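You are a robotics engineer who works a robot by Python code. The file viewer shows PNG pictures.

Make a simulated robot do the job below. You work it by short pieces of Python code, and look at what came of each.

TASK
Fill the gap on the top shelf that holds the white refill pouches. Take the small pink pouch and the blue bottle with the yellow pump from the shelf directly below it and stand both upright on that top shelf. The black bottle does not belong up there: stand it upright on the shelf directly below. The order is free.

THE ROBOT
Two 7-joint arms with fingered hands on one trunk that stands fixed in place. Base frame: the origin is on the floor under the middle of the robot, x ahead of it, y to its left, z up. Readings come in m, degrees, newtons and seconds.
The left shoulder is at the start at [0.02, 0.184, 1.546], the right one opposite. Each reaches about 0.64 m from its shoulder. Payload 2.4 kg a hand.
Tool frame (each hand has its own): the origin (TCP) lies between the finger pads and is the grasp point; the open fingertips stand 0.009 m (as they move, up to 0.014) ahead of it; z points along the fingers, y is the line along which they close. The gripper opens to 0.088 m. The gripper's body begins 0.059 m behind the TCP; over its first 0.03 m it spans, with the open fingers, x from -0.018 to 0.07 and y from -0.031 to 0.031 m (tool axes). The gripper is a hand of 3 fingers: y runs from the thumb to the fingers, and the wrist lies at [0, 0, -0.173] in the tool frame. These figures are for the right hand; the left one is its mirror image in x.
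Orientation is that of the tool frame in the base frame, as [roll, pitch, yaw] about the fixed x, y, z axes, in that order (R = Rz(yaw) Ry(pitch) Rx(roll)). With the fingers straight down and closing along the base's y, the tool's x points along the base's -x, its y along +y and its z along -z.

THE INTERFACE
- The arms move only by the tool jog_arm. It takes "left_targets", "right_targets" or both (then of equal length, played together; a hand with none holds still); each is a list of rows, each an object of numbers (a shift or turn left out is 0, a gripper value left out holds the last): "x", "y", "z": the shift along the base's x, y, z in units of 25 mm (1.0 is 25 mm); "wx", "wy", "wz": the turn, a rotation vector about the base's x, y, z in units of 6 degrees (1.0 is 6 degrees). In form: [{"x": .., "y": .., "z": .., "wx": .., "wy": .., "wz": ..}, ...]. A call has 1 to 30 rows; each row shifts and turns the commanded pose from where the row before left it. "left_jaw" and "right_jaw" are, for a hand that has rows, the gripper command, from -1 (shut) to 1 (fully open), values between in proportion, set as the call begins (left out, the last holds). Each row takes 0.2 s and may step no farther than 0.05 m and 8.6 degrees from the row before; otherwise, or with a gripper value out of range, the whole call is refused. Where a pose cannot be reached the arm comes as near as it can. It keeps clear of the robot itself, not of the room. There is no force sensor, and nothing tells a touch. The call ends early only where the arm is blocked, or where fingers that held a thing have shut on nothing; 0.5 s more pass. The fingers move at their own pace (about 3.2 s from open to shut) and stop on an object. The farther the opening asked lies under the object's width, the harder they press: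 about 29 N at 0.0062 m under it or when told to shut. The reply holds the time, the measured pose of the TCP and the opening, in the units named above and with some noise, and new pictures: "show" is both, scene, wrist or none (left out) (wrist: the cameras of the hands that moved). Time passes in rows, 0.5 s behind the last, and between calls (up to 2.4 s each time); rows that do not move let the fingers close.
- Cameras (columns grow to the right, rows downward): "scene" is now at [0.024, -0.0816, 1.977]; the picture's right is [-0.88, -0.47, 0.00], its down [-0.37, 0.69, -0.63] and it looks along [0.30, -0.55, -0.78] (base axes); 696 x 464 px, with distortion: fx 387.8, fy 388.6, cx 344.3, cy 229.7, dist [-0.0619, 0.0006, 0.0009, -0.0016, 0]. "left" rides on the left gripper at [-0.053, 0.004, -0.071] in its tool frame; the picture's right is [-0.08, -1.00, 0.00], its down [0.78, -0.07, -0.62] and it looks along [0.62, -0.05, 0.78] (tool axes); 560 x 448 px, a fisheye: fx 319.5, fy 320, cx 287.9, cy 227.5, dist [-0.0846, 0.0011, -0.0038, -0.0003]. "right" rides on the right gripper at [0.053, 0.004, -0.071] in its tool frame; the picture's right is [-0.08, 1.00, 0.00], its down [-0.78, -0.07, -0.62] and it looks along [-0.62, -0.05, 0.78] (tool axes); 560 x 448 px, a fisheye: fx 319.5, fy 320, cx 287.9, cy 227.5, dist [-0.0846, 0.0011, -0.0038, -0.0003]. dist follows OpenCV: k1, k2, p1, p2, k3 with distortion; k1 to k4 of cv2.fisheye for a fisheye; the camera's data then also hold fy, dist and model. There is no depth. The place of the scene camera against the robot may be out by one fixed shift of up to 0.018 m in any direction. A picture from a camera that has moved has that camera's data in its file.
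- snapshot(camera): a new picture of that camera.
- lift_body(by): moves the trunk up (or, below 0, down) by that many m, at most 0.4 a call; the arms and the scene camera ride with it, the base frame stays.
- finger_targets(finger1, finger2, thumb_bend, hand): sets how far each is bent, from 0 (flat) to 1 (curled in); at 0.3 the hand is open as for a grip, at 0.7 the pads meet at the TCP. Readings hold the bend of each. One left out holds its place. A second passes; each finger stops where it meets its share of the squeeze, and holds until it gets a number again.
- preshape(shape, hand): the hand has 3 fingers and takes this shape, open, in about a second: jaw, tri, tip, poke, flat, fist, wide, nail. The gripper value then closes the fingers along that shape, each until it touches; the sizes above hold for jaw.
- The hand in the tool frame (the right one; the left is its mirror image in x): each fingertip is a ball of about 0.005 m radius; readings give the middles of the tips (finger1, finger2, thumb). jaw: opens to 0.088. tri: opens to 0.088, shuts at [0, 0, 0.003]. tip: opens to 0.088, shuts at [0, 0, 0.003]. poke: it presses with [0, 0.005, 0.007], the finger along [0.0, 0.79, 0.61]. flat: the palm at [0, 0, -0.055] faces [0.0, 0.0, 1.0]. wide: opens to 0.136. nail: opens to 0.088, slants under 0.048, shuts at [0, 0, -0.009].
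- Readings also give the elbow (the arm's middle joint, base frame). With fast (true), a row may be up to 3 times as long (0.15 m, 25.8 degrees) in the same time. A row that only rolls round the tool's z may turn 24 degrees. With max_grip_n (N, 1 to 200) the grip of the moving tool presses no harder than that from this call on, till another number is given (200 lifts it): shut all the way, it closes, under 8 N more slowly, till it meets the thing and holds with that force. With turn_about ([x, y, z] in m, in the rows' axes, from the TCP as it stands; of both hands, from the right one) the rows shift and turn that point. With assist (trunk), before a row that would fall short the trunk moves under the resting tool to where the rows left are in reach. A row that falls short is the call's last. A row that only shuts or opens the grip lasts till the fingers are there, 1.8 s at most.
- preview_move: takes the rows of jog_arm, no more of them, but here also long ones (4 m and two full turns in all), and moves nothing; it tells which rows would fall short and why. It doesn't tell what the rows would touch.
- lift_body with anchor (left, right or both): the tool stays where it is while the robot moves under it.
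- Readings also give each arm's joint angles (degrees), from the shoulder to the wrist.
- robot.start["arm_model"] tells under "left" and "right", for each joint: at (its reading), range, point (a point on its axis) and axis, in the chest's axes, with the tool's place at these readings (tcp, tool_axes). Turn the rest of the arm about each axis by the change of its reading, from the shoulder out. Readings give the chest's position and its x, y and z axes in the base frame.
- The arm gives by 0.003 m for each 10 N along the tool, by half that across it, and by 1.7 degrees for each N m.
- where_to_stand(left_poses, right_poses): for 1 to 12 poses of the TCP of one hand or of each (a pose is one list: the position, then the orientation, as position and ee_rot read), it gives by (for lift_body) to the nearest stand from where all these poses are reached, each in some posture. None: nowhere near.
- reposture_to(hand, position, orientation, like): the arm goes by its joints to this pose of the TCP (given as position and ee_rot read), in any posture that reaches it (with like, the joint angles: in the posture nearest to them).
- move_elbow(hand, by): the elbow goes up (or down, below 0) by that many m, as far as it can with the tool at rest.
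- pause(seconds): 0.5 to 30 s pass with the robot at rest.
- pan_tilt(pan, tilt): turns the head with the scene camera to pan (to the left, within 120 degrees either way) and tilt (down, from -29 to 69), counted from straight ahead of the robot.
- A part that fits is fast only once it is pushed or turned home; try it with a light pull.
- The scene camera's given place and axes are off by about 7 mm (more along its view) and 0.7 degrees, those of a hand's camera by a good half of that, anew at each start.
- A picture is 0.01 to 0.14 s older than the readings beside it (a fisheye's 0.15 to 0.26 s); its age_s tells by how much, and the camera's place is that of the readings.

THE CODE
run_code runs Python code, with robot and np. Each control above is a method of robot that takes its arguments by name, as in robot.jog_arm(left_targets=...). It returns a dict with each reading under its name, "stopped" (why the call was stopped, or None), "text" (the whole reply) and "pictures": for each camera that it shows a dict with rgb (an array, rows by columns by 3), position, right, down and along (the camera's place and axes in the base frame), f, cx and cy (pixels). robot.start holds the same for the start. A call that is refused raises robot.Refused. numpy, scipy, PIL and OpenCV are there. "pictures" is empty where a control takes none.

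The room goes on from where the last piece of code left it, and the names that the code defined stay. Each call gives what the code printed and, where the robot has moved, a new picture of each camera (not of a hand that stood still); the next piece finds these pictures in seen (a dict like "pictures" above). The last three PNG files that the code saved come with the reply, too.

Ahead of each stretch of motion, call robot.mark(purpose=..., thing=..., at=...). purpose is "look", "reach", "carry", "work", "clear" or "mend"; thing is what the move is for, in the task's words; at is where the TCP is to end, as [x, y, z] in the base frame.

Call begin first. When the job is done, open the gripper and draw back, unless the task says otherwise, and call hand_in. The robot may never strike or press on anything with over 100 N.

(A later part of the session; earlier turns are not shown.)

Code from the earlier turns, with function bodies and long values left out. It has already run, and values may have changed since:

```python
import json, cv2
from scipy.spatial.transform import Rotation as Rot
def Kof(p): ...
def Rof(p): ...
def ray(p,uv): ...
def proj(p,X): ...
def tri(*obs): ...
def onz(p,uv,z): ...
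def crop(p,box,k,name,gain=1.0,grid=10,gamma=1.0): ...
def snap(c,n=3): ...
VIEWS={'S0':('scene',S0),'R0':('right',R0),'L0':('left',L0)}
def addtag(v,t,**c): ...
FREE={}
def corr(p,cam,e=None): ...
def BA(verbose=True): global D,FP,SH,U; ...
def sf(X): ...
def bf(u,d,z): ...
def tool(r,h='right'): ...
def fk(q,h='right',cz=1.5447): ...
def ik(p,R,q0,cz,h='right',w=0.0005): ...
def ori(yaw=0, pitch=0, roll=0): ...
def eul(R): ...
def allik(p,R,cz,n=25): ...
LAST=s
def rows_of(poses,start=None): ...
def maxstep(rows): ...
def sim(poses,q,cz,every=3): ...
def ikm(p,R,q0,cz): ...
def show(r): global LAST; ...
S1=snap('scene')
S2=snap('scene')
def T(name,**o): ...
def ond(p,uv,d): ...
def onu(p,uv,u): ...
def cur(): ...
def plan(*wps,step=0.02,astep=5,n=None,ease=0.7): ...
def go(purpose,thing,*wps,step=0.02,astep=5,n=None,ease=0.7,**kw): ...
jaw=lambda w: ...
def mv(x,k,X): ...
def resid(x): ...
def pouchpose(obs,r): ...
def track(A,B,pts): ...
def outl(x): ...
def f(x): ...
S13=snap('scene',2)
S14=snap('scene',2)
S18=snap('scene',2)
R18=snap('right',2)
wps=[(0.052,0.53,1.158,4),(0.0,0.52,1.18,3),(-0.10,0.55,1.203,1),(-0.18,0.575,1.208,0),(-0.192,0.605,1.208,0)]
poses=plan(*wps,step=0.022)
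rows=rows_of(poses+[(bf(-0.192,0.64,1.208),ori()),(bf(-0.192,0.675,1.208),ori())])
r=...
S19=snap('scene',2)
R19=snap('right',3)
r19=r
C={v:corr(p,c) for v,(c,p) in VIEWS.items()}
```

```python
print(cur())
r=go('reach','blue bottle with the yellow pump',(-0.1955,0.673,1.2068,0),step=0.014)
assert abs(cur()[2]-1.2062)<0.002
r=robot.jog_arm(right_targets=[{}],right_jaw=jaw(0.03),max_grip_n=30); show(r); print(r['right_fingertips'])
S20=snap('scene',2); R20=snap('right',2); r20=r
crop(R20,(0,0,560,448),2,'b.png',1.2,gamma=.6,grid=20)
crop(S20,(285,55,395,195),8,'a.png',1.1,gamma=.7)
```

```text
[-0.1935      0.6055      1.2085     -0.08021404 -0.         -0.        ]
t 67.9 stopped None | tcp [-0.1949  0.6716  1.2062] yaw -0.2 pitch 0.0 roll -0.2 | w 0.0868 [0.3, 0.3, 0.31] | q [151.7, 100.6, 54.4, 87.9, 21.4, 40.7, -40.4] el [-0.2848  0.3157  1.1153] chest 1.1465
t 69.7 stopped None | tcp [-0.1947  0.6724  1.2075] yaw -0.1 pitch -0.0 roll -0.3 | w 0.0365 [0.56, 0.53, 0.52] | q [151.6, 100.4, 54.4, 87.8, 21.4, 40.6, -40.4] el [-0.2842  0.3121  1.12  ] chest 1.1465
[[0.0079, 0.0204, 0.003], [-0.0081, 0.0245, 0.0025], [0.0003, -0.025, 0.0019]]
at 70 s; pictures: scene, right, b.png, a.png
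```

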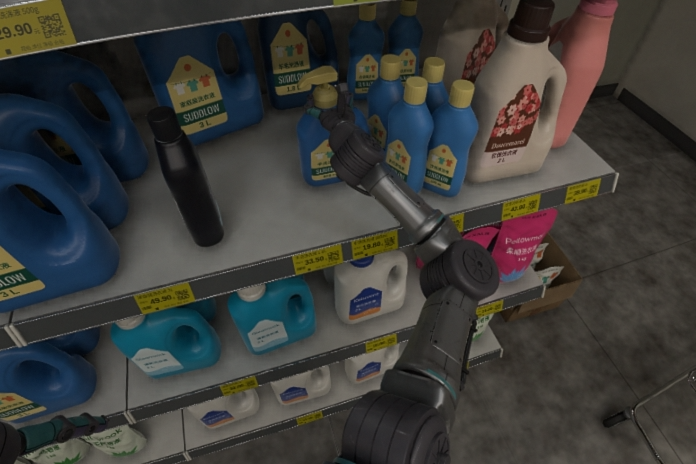

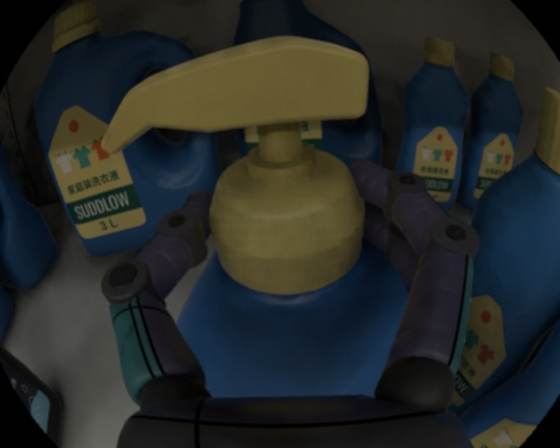

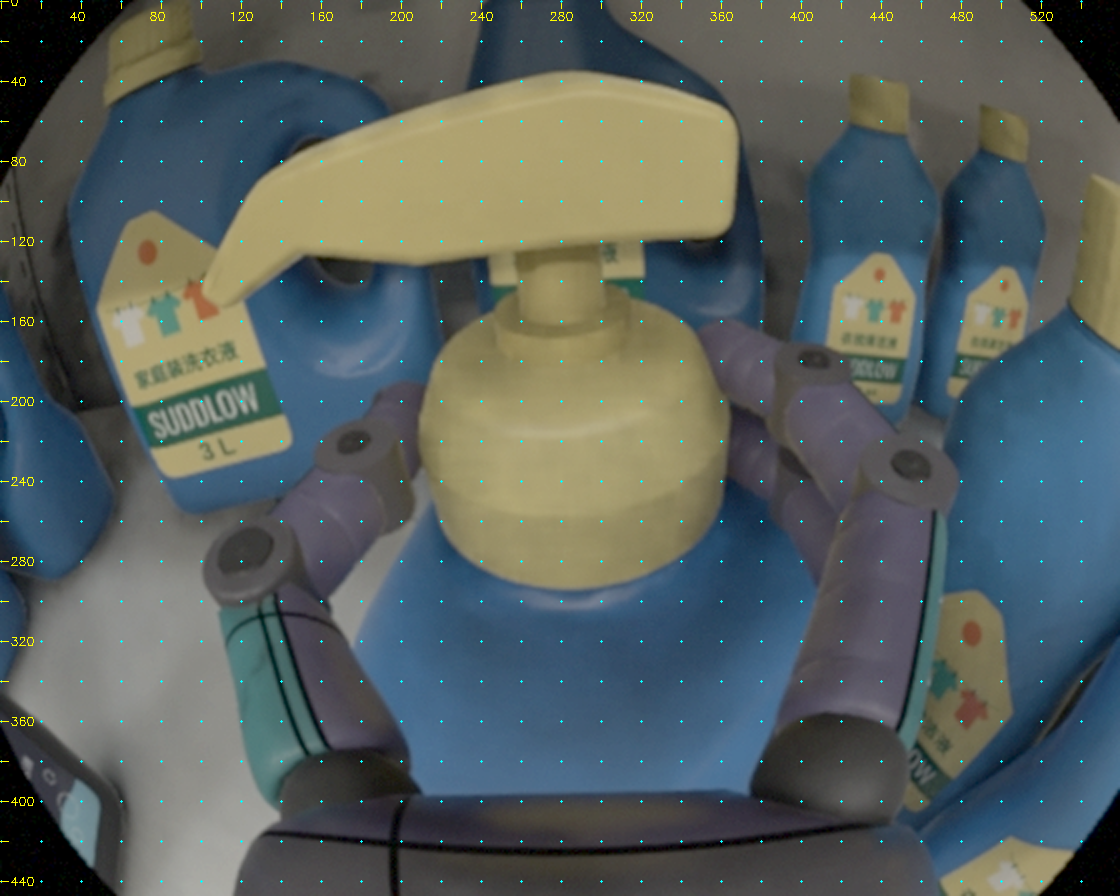

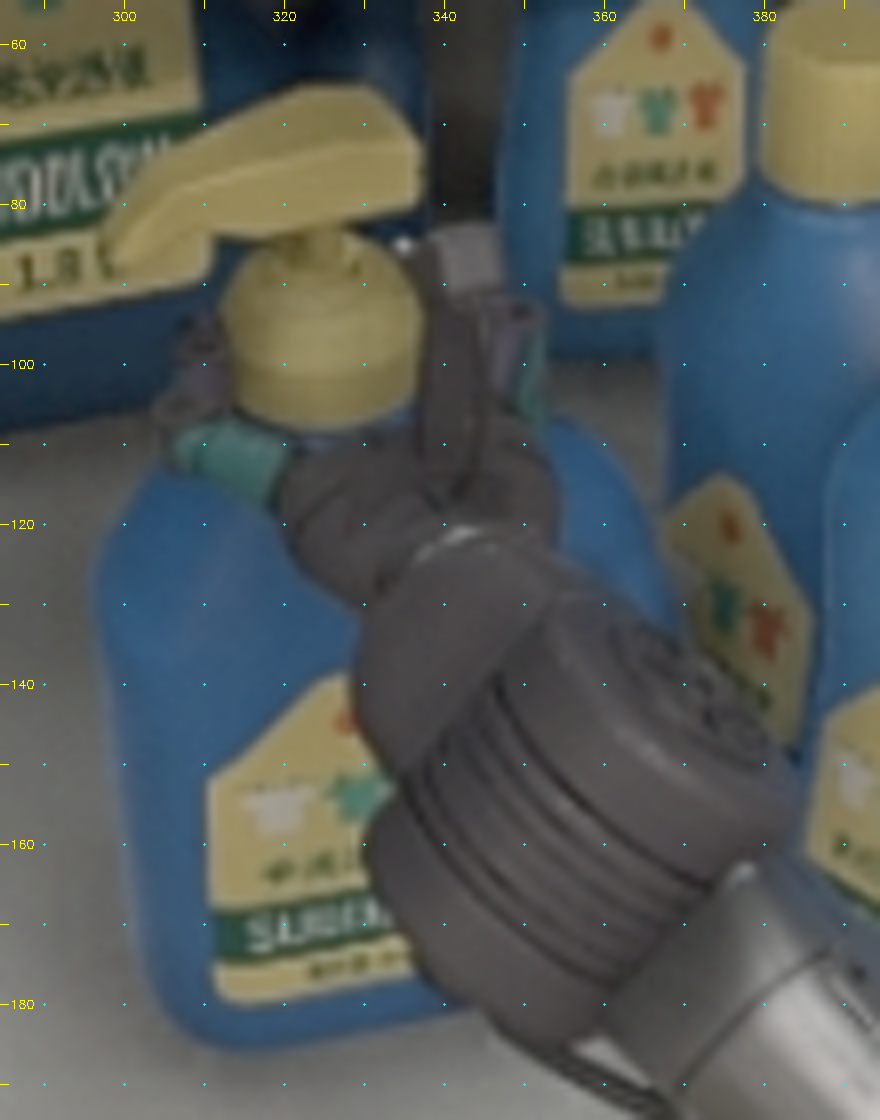

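```python
r=go('carry','blue bottle with the yellow pump',(-0.191,0.672,1.224,0),(-0.165,0.66,1.24,0),n=6,right_jaw=jaw(0.026))
S21=snap('scene',2); R21=snap('right',1); r21=r
fp=[(104,148),(365,60),(362,116),(152,126),(258,126),(300,123),(288,293),(210,220)]
print((track(R20,R21,fp)-np.array(fp)).round(1).tolist(),r['right_fingertips'])
crop(S21,(255,35,415,205),6,'a.png',1.1,gamma=.7)
```

```text
t 71.2 stopped None | tcp [-0.1655  0.6611  1.2363] yaw -0.2 pitch 0.2 roll 0.5 | w 0.0359 [0.56, 0.54, 0.52] | q [152.3, 95.2, 55.2, 91.8, 22.7, 49.0, -37.2] el [-0.2784  0.3211  1.1377] chest 1.1446
[[15.6, -1.8], [10.2, 8.8], [8.4, 10.1], [2.4, 4.8], [17.9, 6.3], [23.7, 18.1], [0.4, 4.8], [2.3, 3.9]] [[0.0079, 0.0204, 0.003], [-0.0081, 0.0245, 0.0025], [0.0003, -0.025, 0.0019]]
at 71 s; pictures: scene, right, a.png
```

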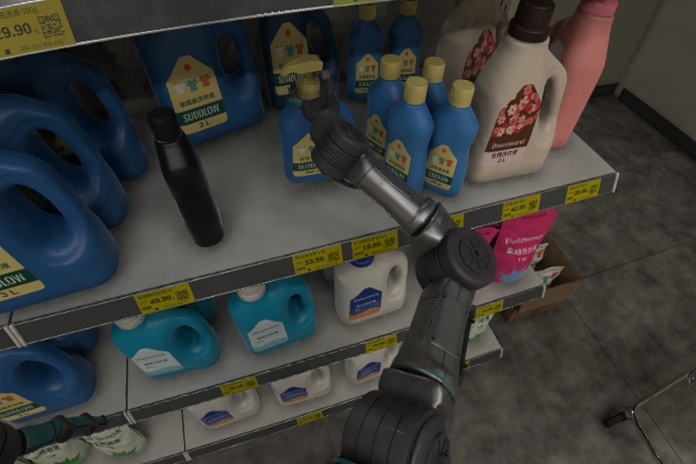

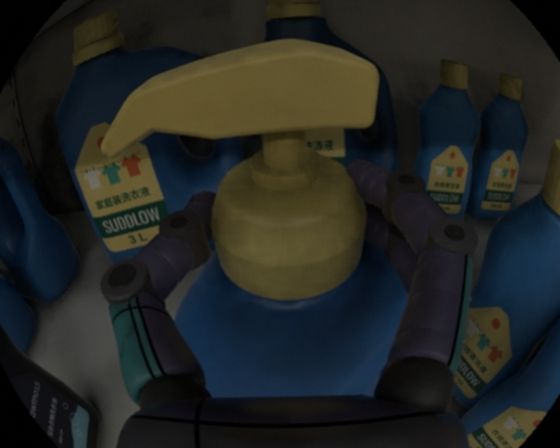

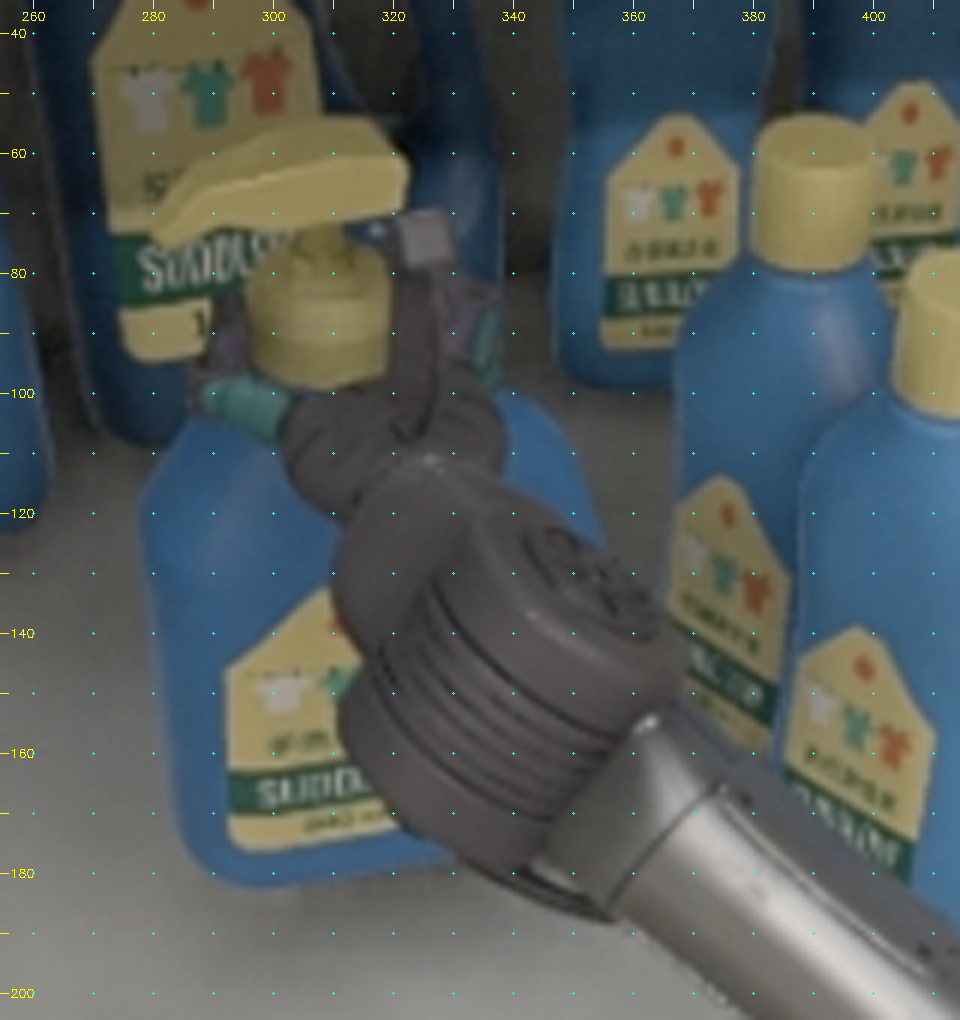

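```python
r=go('carry','blue bottle with the yellow pump',(-0.125,0.58,1.256,0),(-0.06,0.498,1.276,2),(0.04,0.45,1.283,7),step=0.016,astep=3)
R22=snap('right',1); S22=snap('scene',2)
```

```text
t 75.9 stopped None | tcp [0.04   0.4496 1.2851] yaw 7.4 pitch -0.2 roll -0.4 | w 0.0355 [0.56, 0.54, 0.52] | q [145.4, 59.8, 68.4, 132.3, 36.5, 105.8, -3.8] el [-0.1908  0.3437  1.2569] chest 1.1443
at 76 s; pictures: scene, right
```

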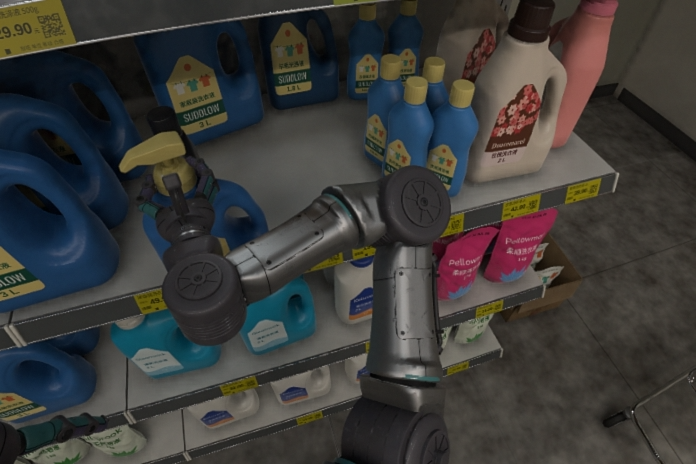

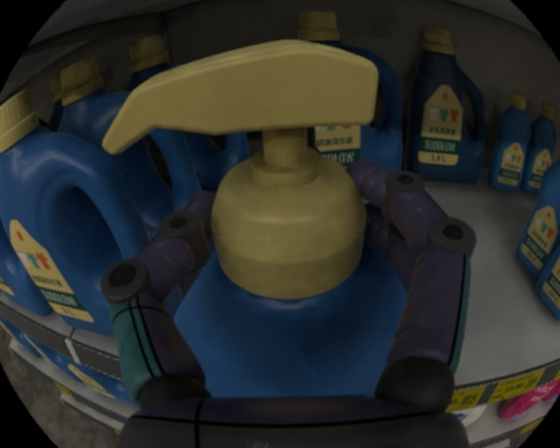

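```python
robot.mark(purpose='carry',thing='blue bottle with the yellow pump',at=[float(v) for v in tool(LAST)[0]+[0,0,0.4]])
r=robot.lift_body(by=0.4); show(r)
assert r['stopped'] is None and r['right_width']>0.033
r=go('carry','blue bottle with the yellow pump',(-0.025,0.53,1.682,3,0,-1),(-0.04,0.60,1.672,1,0,-1.5),(-0.04,0.632,1.654,1,0,-1.5),step=0.016,astep=3)
R23=snap('right',1); S23=snap('scene',2); r23=r
crop(S23,(190,60,340,240),6,'a.png',1.1,gamma=.7)
p20,R20_=tool(r20); p,R=tool(r23)
for X in [FP['pumpdot'],FP['pumpshirt'],FP['nozzle'],tri((C['S18'],(310.5,168)),(C['R3'],(494.5,143.5)))[0],tri((C['S18'],(348,161.5)),(C['R3'],(551.5,155)))[0]]:
    print(proj(corr(S23,'scene'),p+Rot.from_euler('z',1,degrees=True).apply(X-p20)).round(1))
```

```text
t 81.1 stopped None | tcp [0.0415 0.4489 1.6846] yaw 7.2 pitch -0.1 roll -0.3 | w 0.0354 [0.56, 0.54, 0.52] | q [146.5, 59.7, 66.9, 132.5, 36.9, 105.5, -2.9] el [-0.1926  0.3403  1.658 ] chest 1.5459
t 85.3 stopped None | tcp [-0.0429  0.6317  1.6536] yaw 0.8 pitch 0.0 roll -1.4 | w 0.0354 [0.56, 0.54, 0.52] | q [140.5, 75.0, 55.4, 98.7, 19.6, 66.3, -15.3] el [-0.2321  0.3503  1.5979] chest 1.5458
[[244.9 155.8]]
[[247.5 166.8]]
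[[197.3  88.9]]
[[228.8 182.4]]
[[272.4 174.2]]
at 85 s; pictures: scene, right, left, a.png
```

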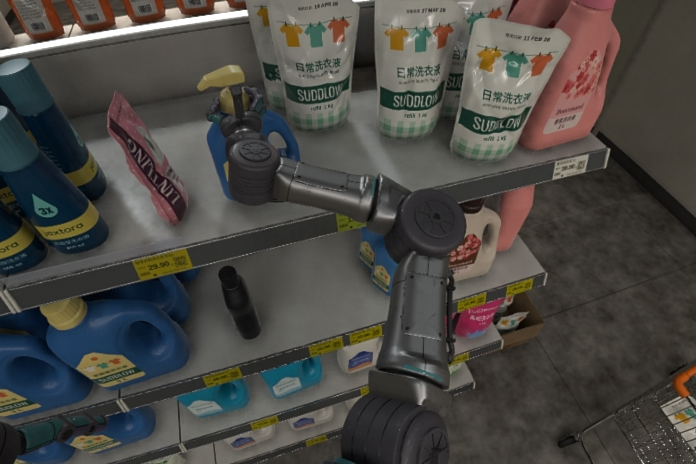

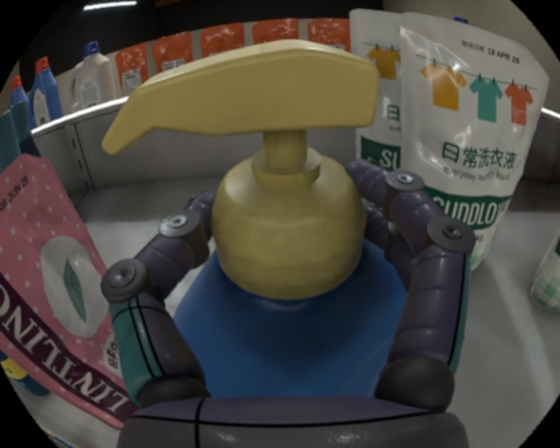

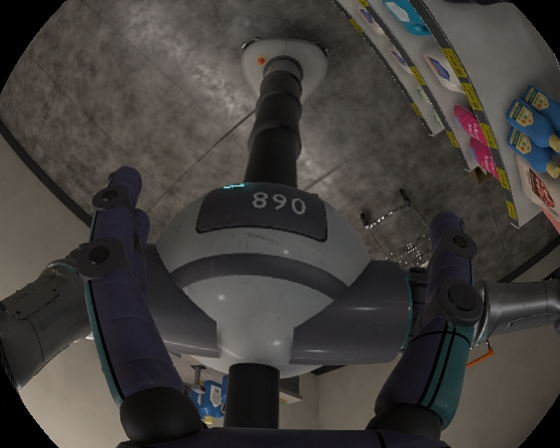

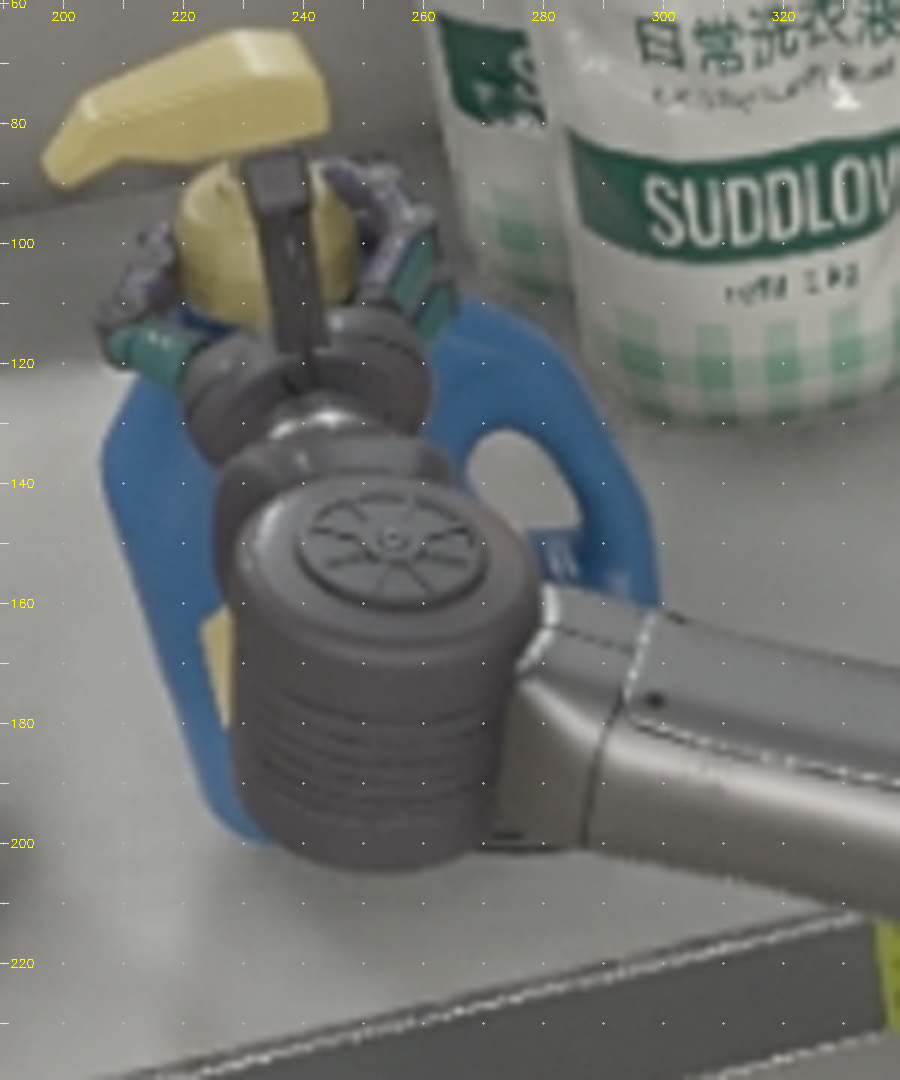

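```python
c=cur(); r=go('carry','blue bottle with the yellow pump',(c[0],c[1],1.635,c[3],c[4],c[5]),n=5)
robot.mark(purpose='clear',thing='blue bottle with the yellow pump',at=[float(v) for v in tool(LAST)[0]])
r=robot.jog_arm(right_targets=[{}],right_jaw=1); show(r)
```

```text
t 86.7 stopped None | tcp [-0.0411  0.6306  1.6371] yaw 0.7 pitch -0.1 roll -1.5 | w 0.036 [0.56, 0.54, 0.51] | q [138.8, 76.2, 54.2, 100.8, 16.7, 66.6, -12.1] el [-0.2343  0.352   1.5951] chest 1.5441
t 89.1 stopped None | tcp [-0.0405  0.6325  1.6371] yaw 0.8 pitch -0.1 roll -1.5 | w 0.0874 [0.3, 0.3, 0.3] | q [138.6, 76.2, 54.0, 100.4, 16.6, 66.2, -11.9] el [-0.2343  0.352   1.5951] chest 1.5455
at 89 s; pictures: scene, right
```

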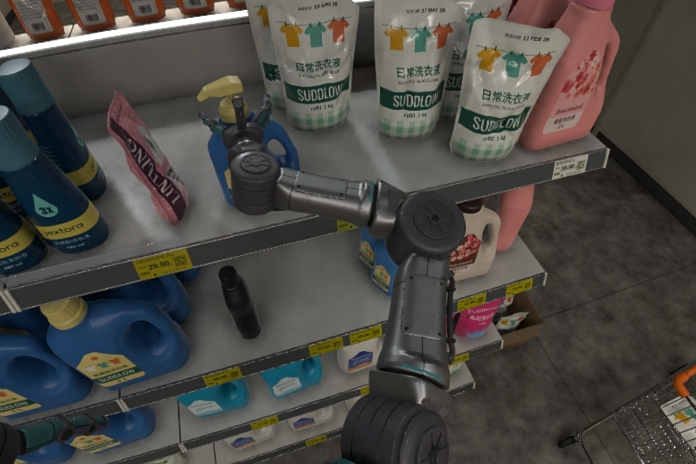

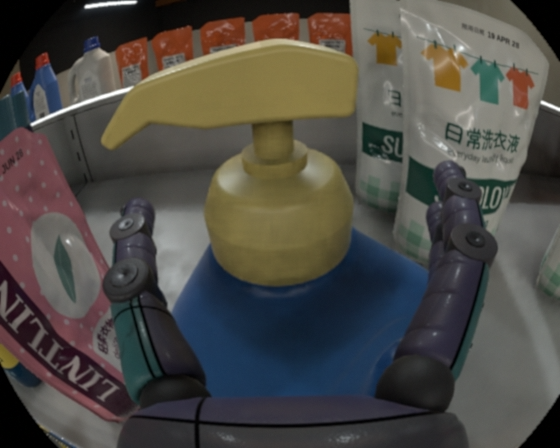

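```python
r=go('clear','blue bottle with the yellow pump',(-0.04,0.555,1.642,1),(-0.01,0.49,1.655,4),(0.04,0.45,1.665,7),step=0.022)
S25=snap('scene',3); R25=snap('right',2)
crop(S25,(0,0,696,464),2,'a.png',1.1,gamma=.8,grid=0)
g=lambda p: cv2.GaussianBlur(p['rgb'],(3,3),0).astype(float)
crop(np.clip(np.abs(g(S25)-g(S1))*3,0,255).astype(np.uint8),(0,0,696,464),2,'b.png',grid=0)
crop(np.clip(np.abs(g(S22)-g(S2))*3,0,255).astype(np.uint8),(0,0,696,464),2,'c.png',grid=0)
```

```text
t 91.8 stopped None | tcp [0.0402 0.449  1.6639] yaw 6.9 pitch -0.1 roll 0.0 | w 0.0874 [0.3, 0.3, 0.3] | q [145.4, 60.1, 63.3, 135.6, 34.3, 106.7, 1.5] el [-0.192  0.346  1.652] chest 1.5455
at 92 s; pictures: scene, right, a.png, b.png, c.png
```

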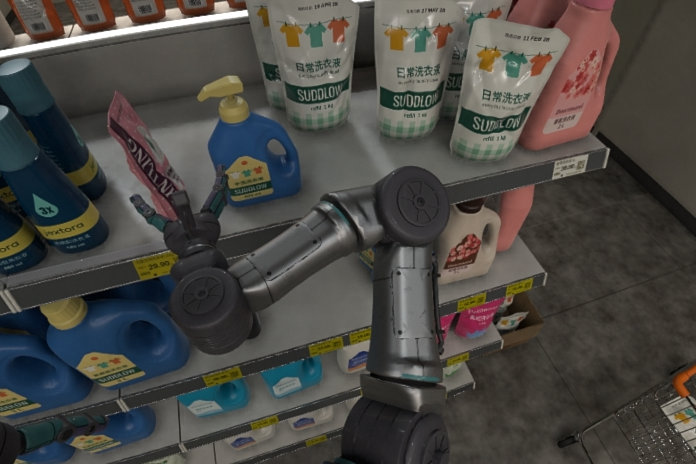

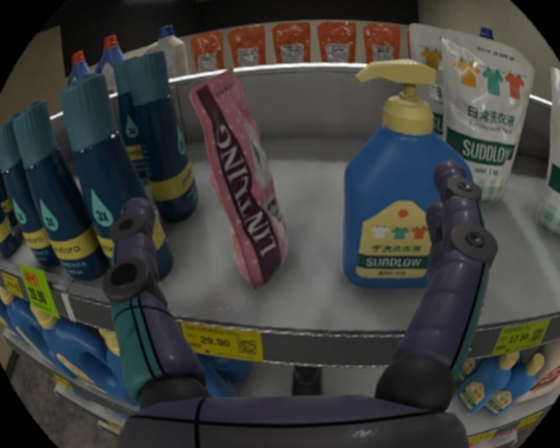

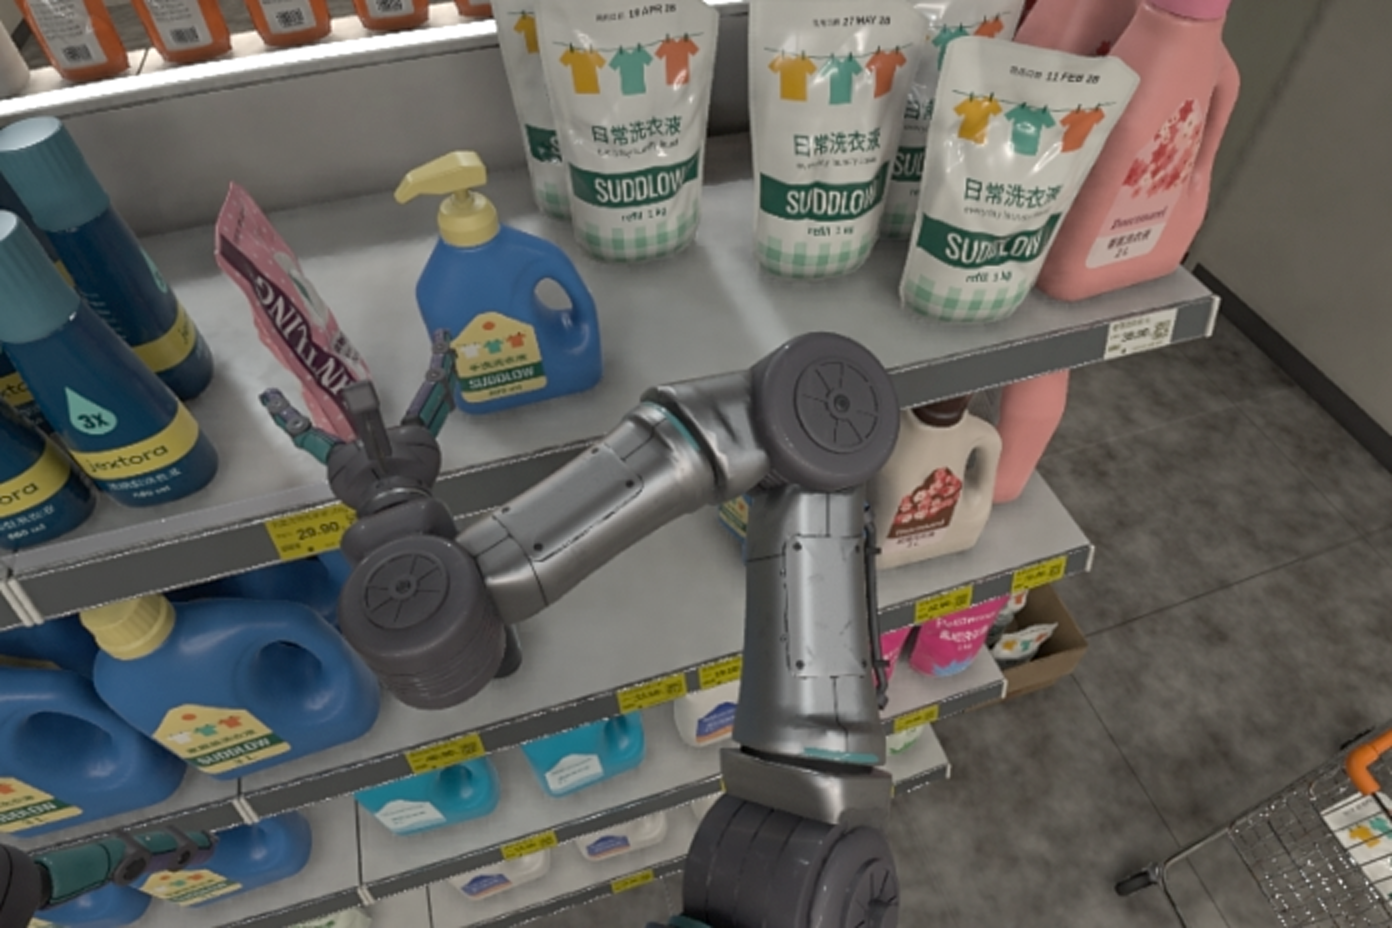

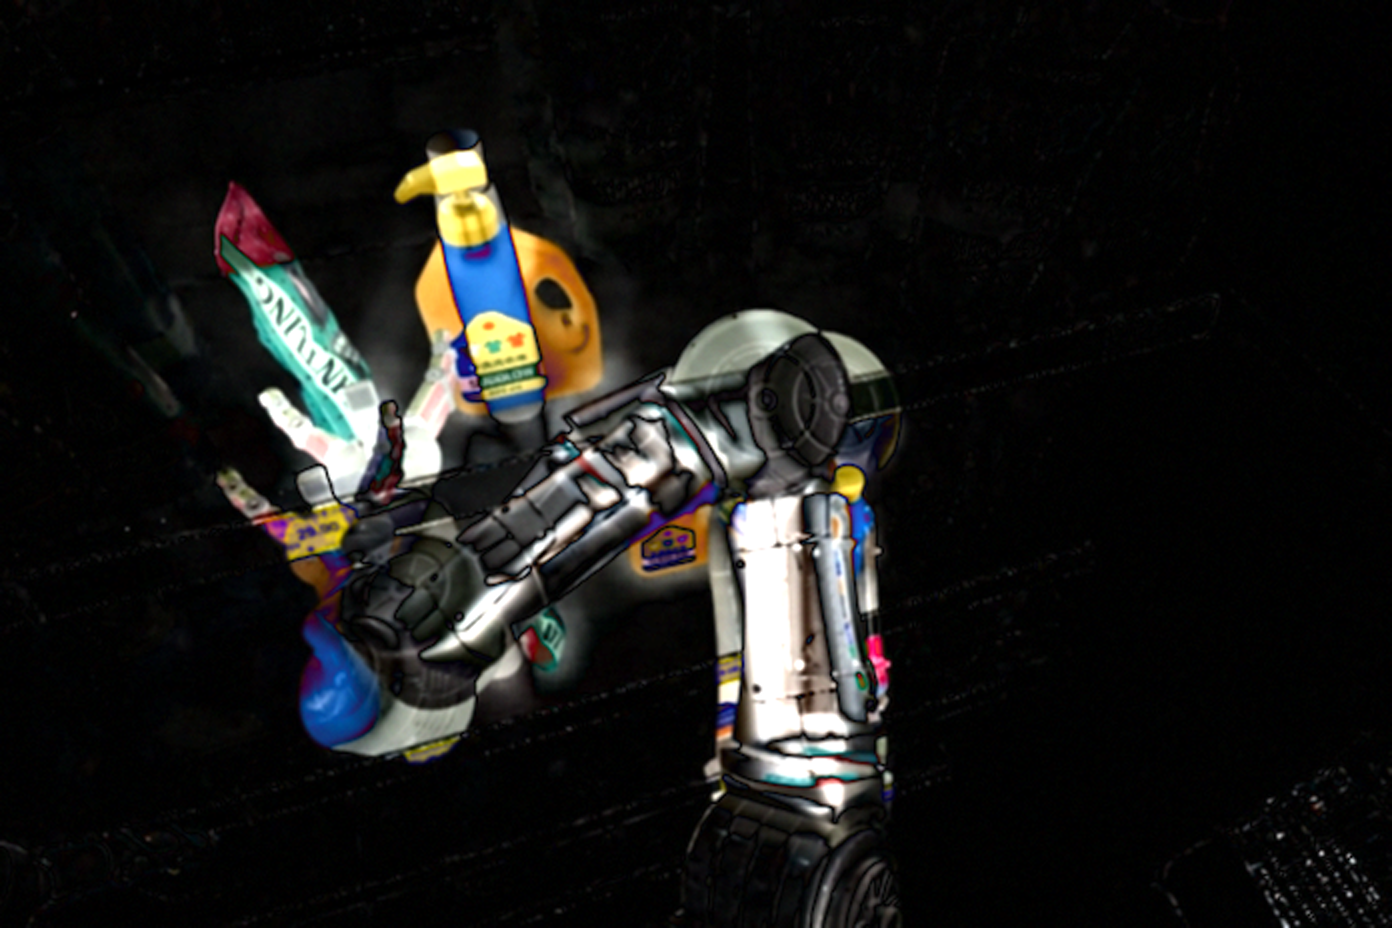

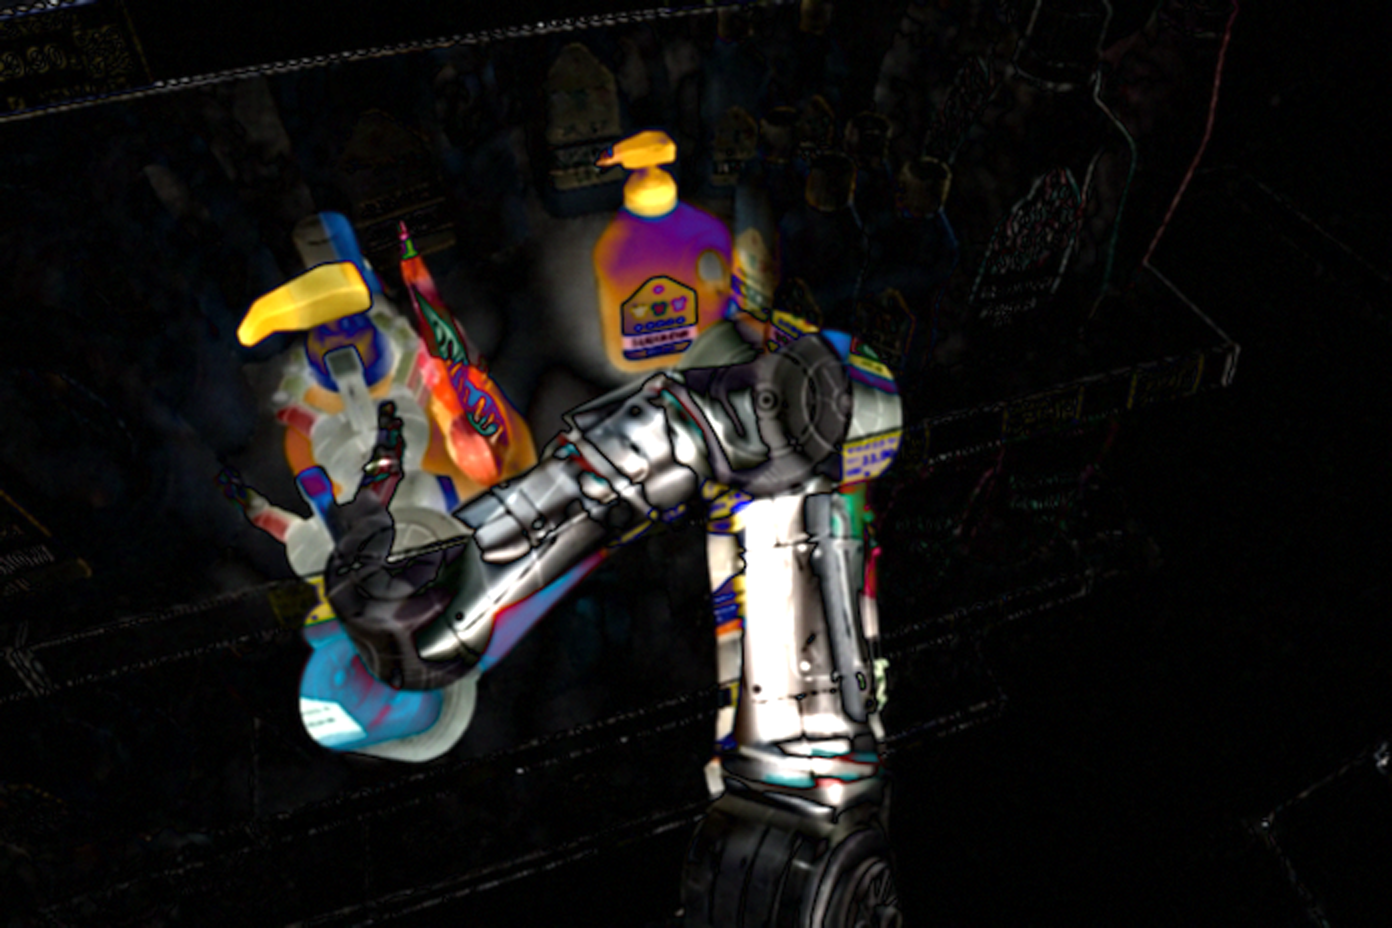

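```python
for k,(c,p) in dict(R25=('right',R25),S25=('scene',S25)).items(): VIEWS[k]=(c,p); C[k]=corr(p,c)
a=T('top back',S25=(116.5,91),R25=(230,69)); b=T('top front',S25=(108,128),R25=(189,94)); c=T('foot',S14=(176,224),R25=(257,289))
a0=T('top back before',S2=(200.5,111),R2=(417,63)); b0=T('top front before',S2=(204,143),R2=(460,85)); c0_=T('foot before',R3=(307,305),S2=(244.5,243),R2=(408,323))
for x,y,z in [(a,b,c),(a0,b0,c0_)]:
    n=np.cross(x-z,y-z); print('lean of mid-plane',np.degrees(np.arcsin(n[2]/np.linalg.norm(n))).round(1))
crop(R25,(160,50,320,310),4,'a.png',1.1,gamma=.7)
crop(np.hstack([S13['rgb'][80:230,95:200],S14['rgb'][80:230,95:200],S23['rgb'][80:230,95:200],S25['rgb'][80:230,95:200]]),(0,0,420,150),4,'b.png',1.1,gamma=.7,grid=0)
```

```text
top back [0.1246 0.6767 1.6723] [0.003, 0.003]
top front [0.1288 0.5843 1.6711] [0.0023, 0.0023]
foot [0.1019 0.5752 1.4755] [0.0012, 0.0012]
top back before [0.0113 0.6428 1.236 ] [0.001, 0.001]
top front before [0.0062 0.5464 1.2423] [0.0046, 0.0046]
foot before [-0.0017  0.5516  1.0099] [0.0018, 0.0016, 0.0003]
lean of mid-plane 8.0
lean of mid-plane 2.0
at 92 s; pictures: a.png, b.png
```

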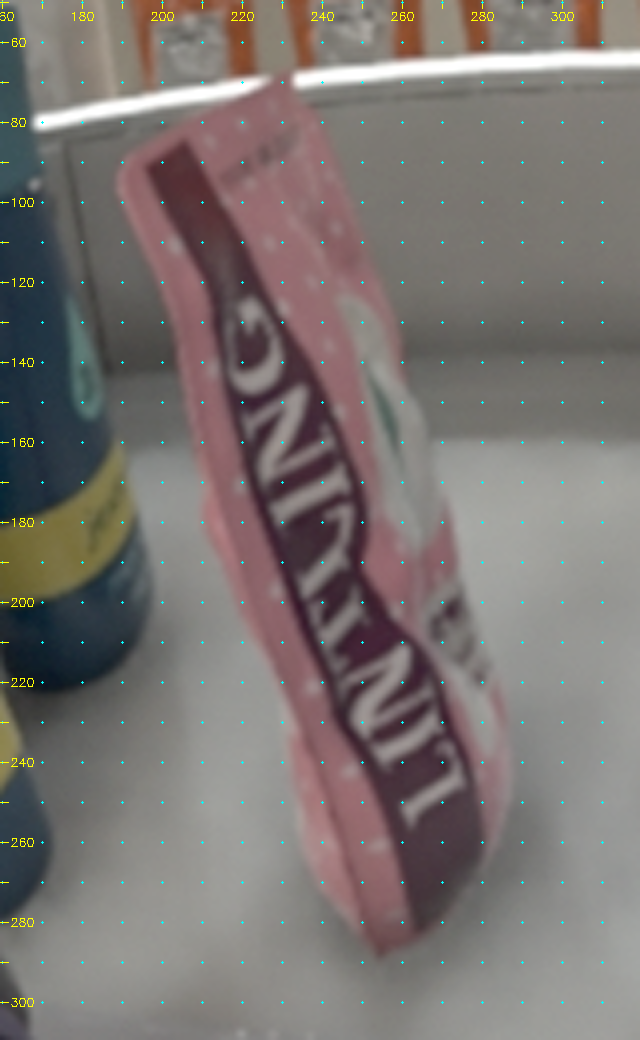

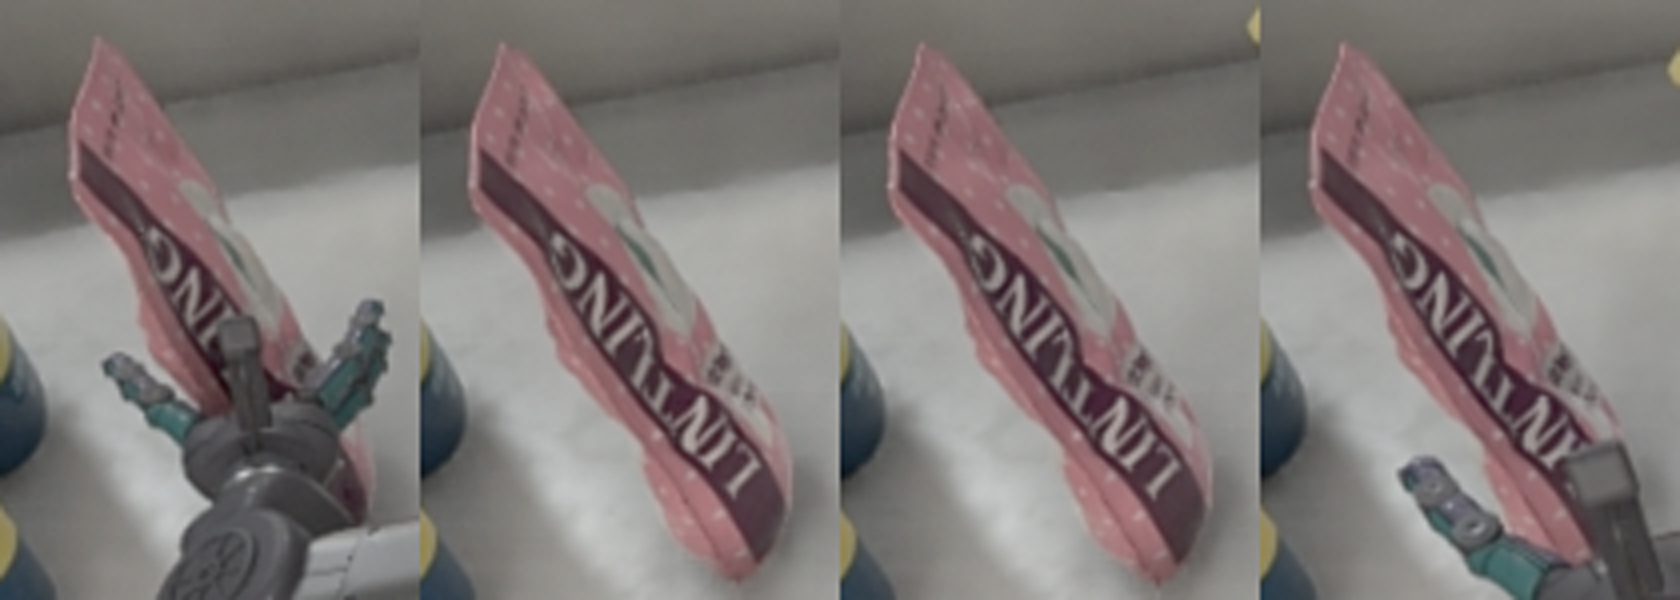

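```python
fs=[onz(C['S14'],(176,224),1.441),onz(C['R25'],(254.5,289),1.441),onz(C['R14'],(113,312),1.441)]
T('foot, three views',S14=(176,224),R25=(254.5,289),R14=(113,312))
a=T('top back',S25=(116.5,91),R25=(230,69),R14=(78,33)); b=T('top front',S25=(108,128),R25=(189,94))
for c in fs:
    n=np.cross(a-c,b-c); print(sf(c),'lean',np.degrees(np.arcsin(n[2]/np.linalg.norm(n))).round(1))
```

```text
foot, three views [0.1108 0.5979 1.4508] [0.003, 0.0033, 0.0008]
top back [0.1265 0.6863 1.6698] [0.0027, 0.0043, 0.0025]
top front [0.1288 0.5843 1.6711] [0.0023, 0.0023]
[0.1107 0.6078 1.441 ] lean 4.4
[0.1169 0.6047 1.441 ] lean 2.9
[0.1199 0.6056 1.441 ] lean 2.1
at 92 s; pictures: none, as the robot has not moved
```

Request:
hand_in()

```text
Handed in.
```

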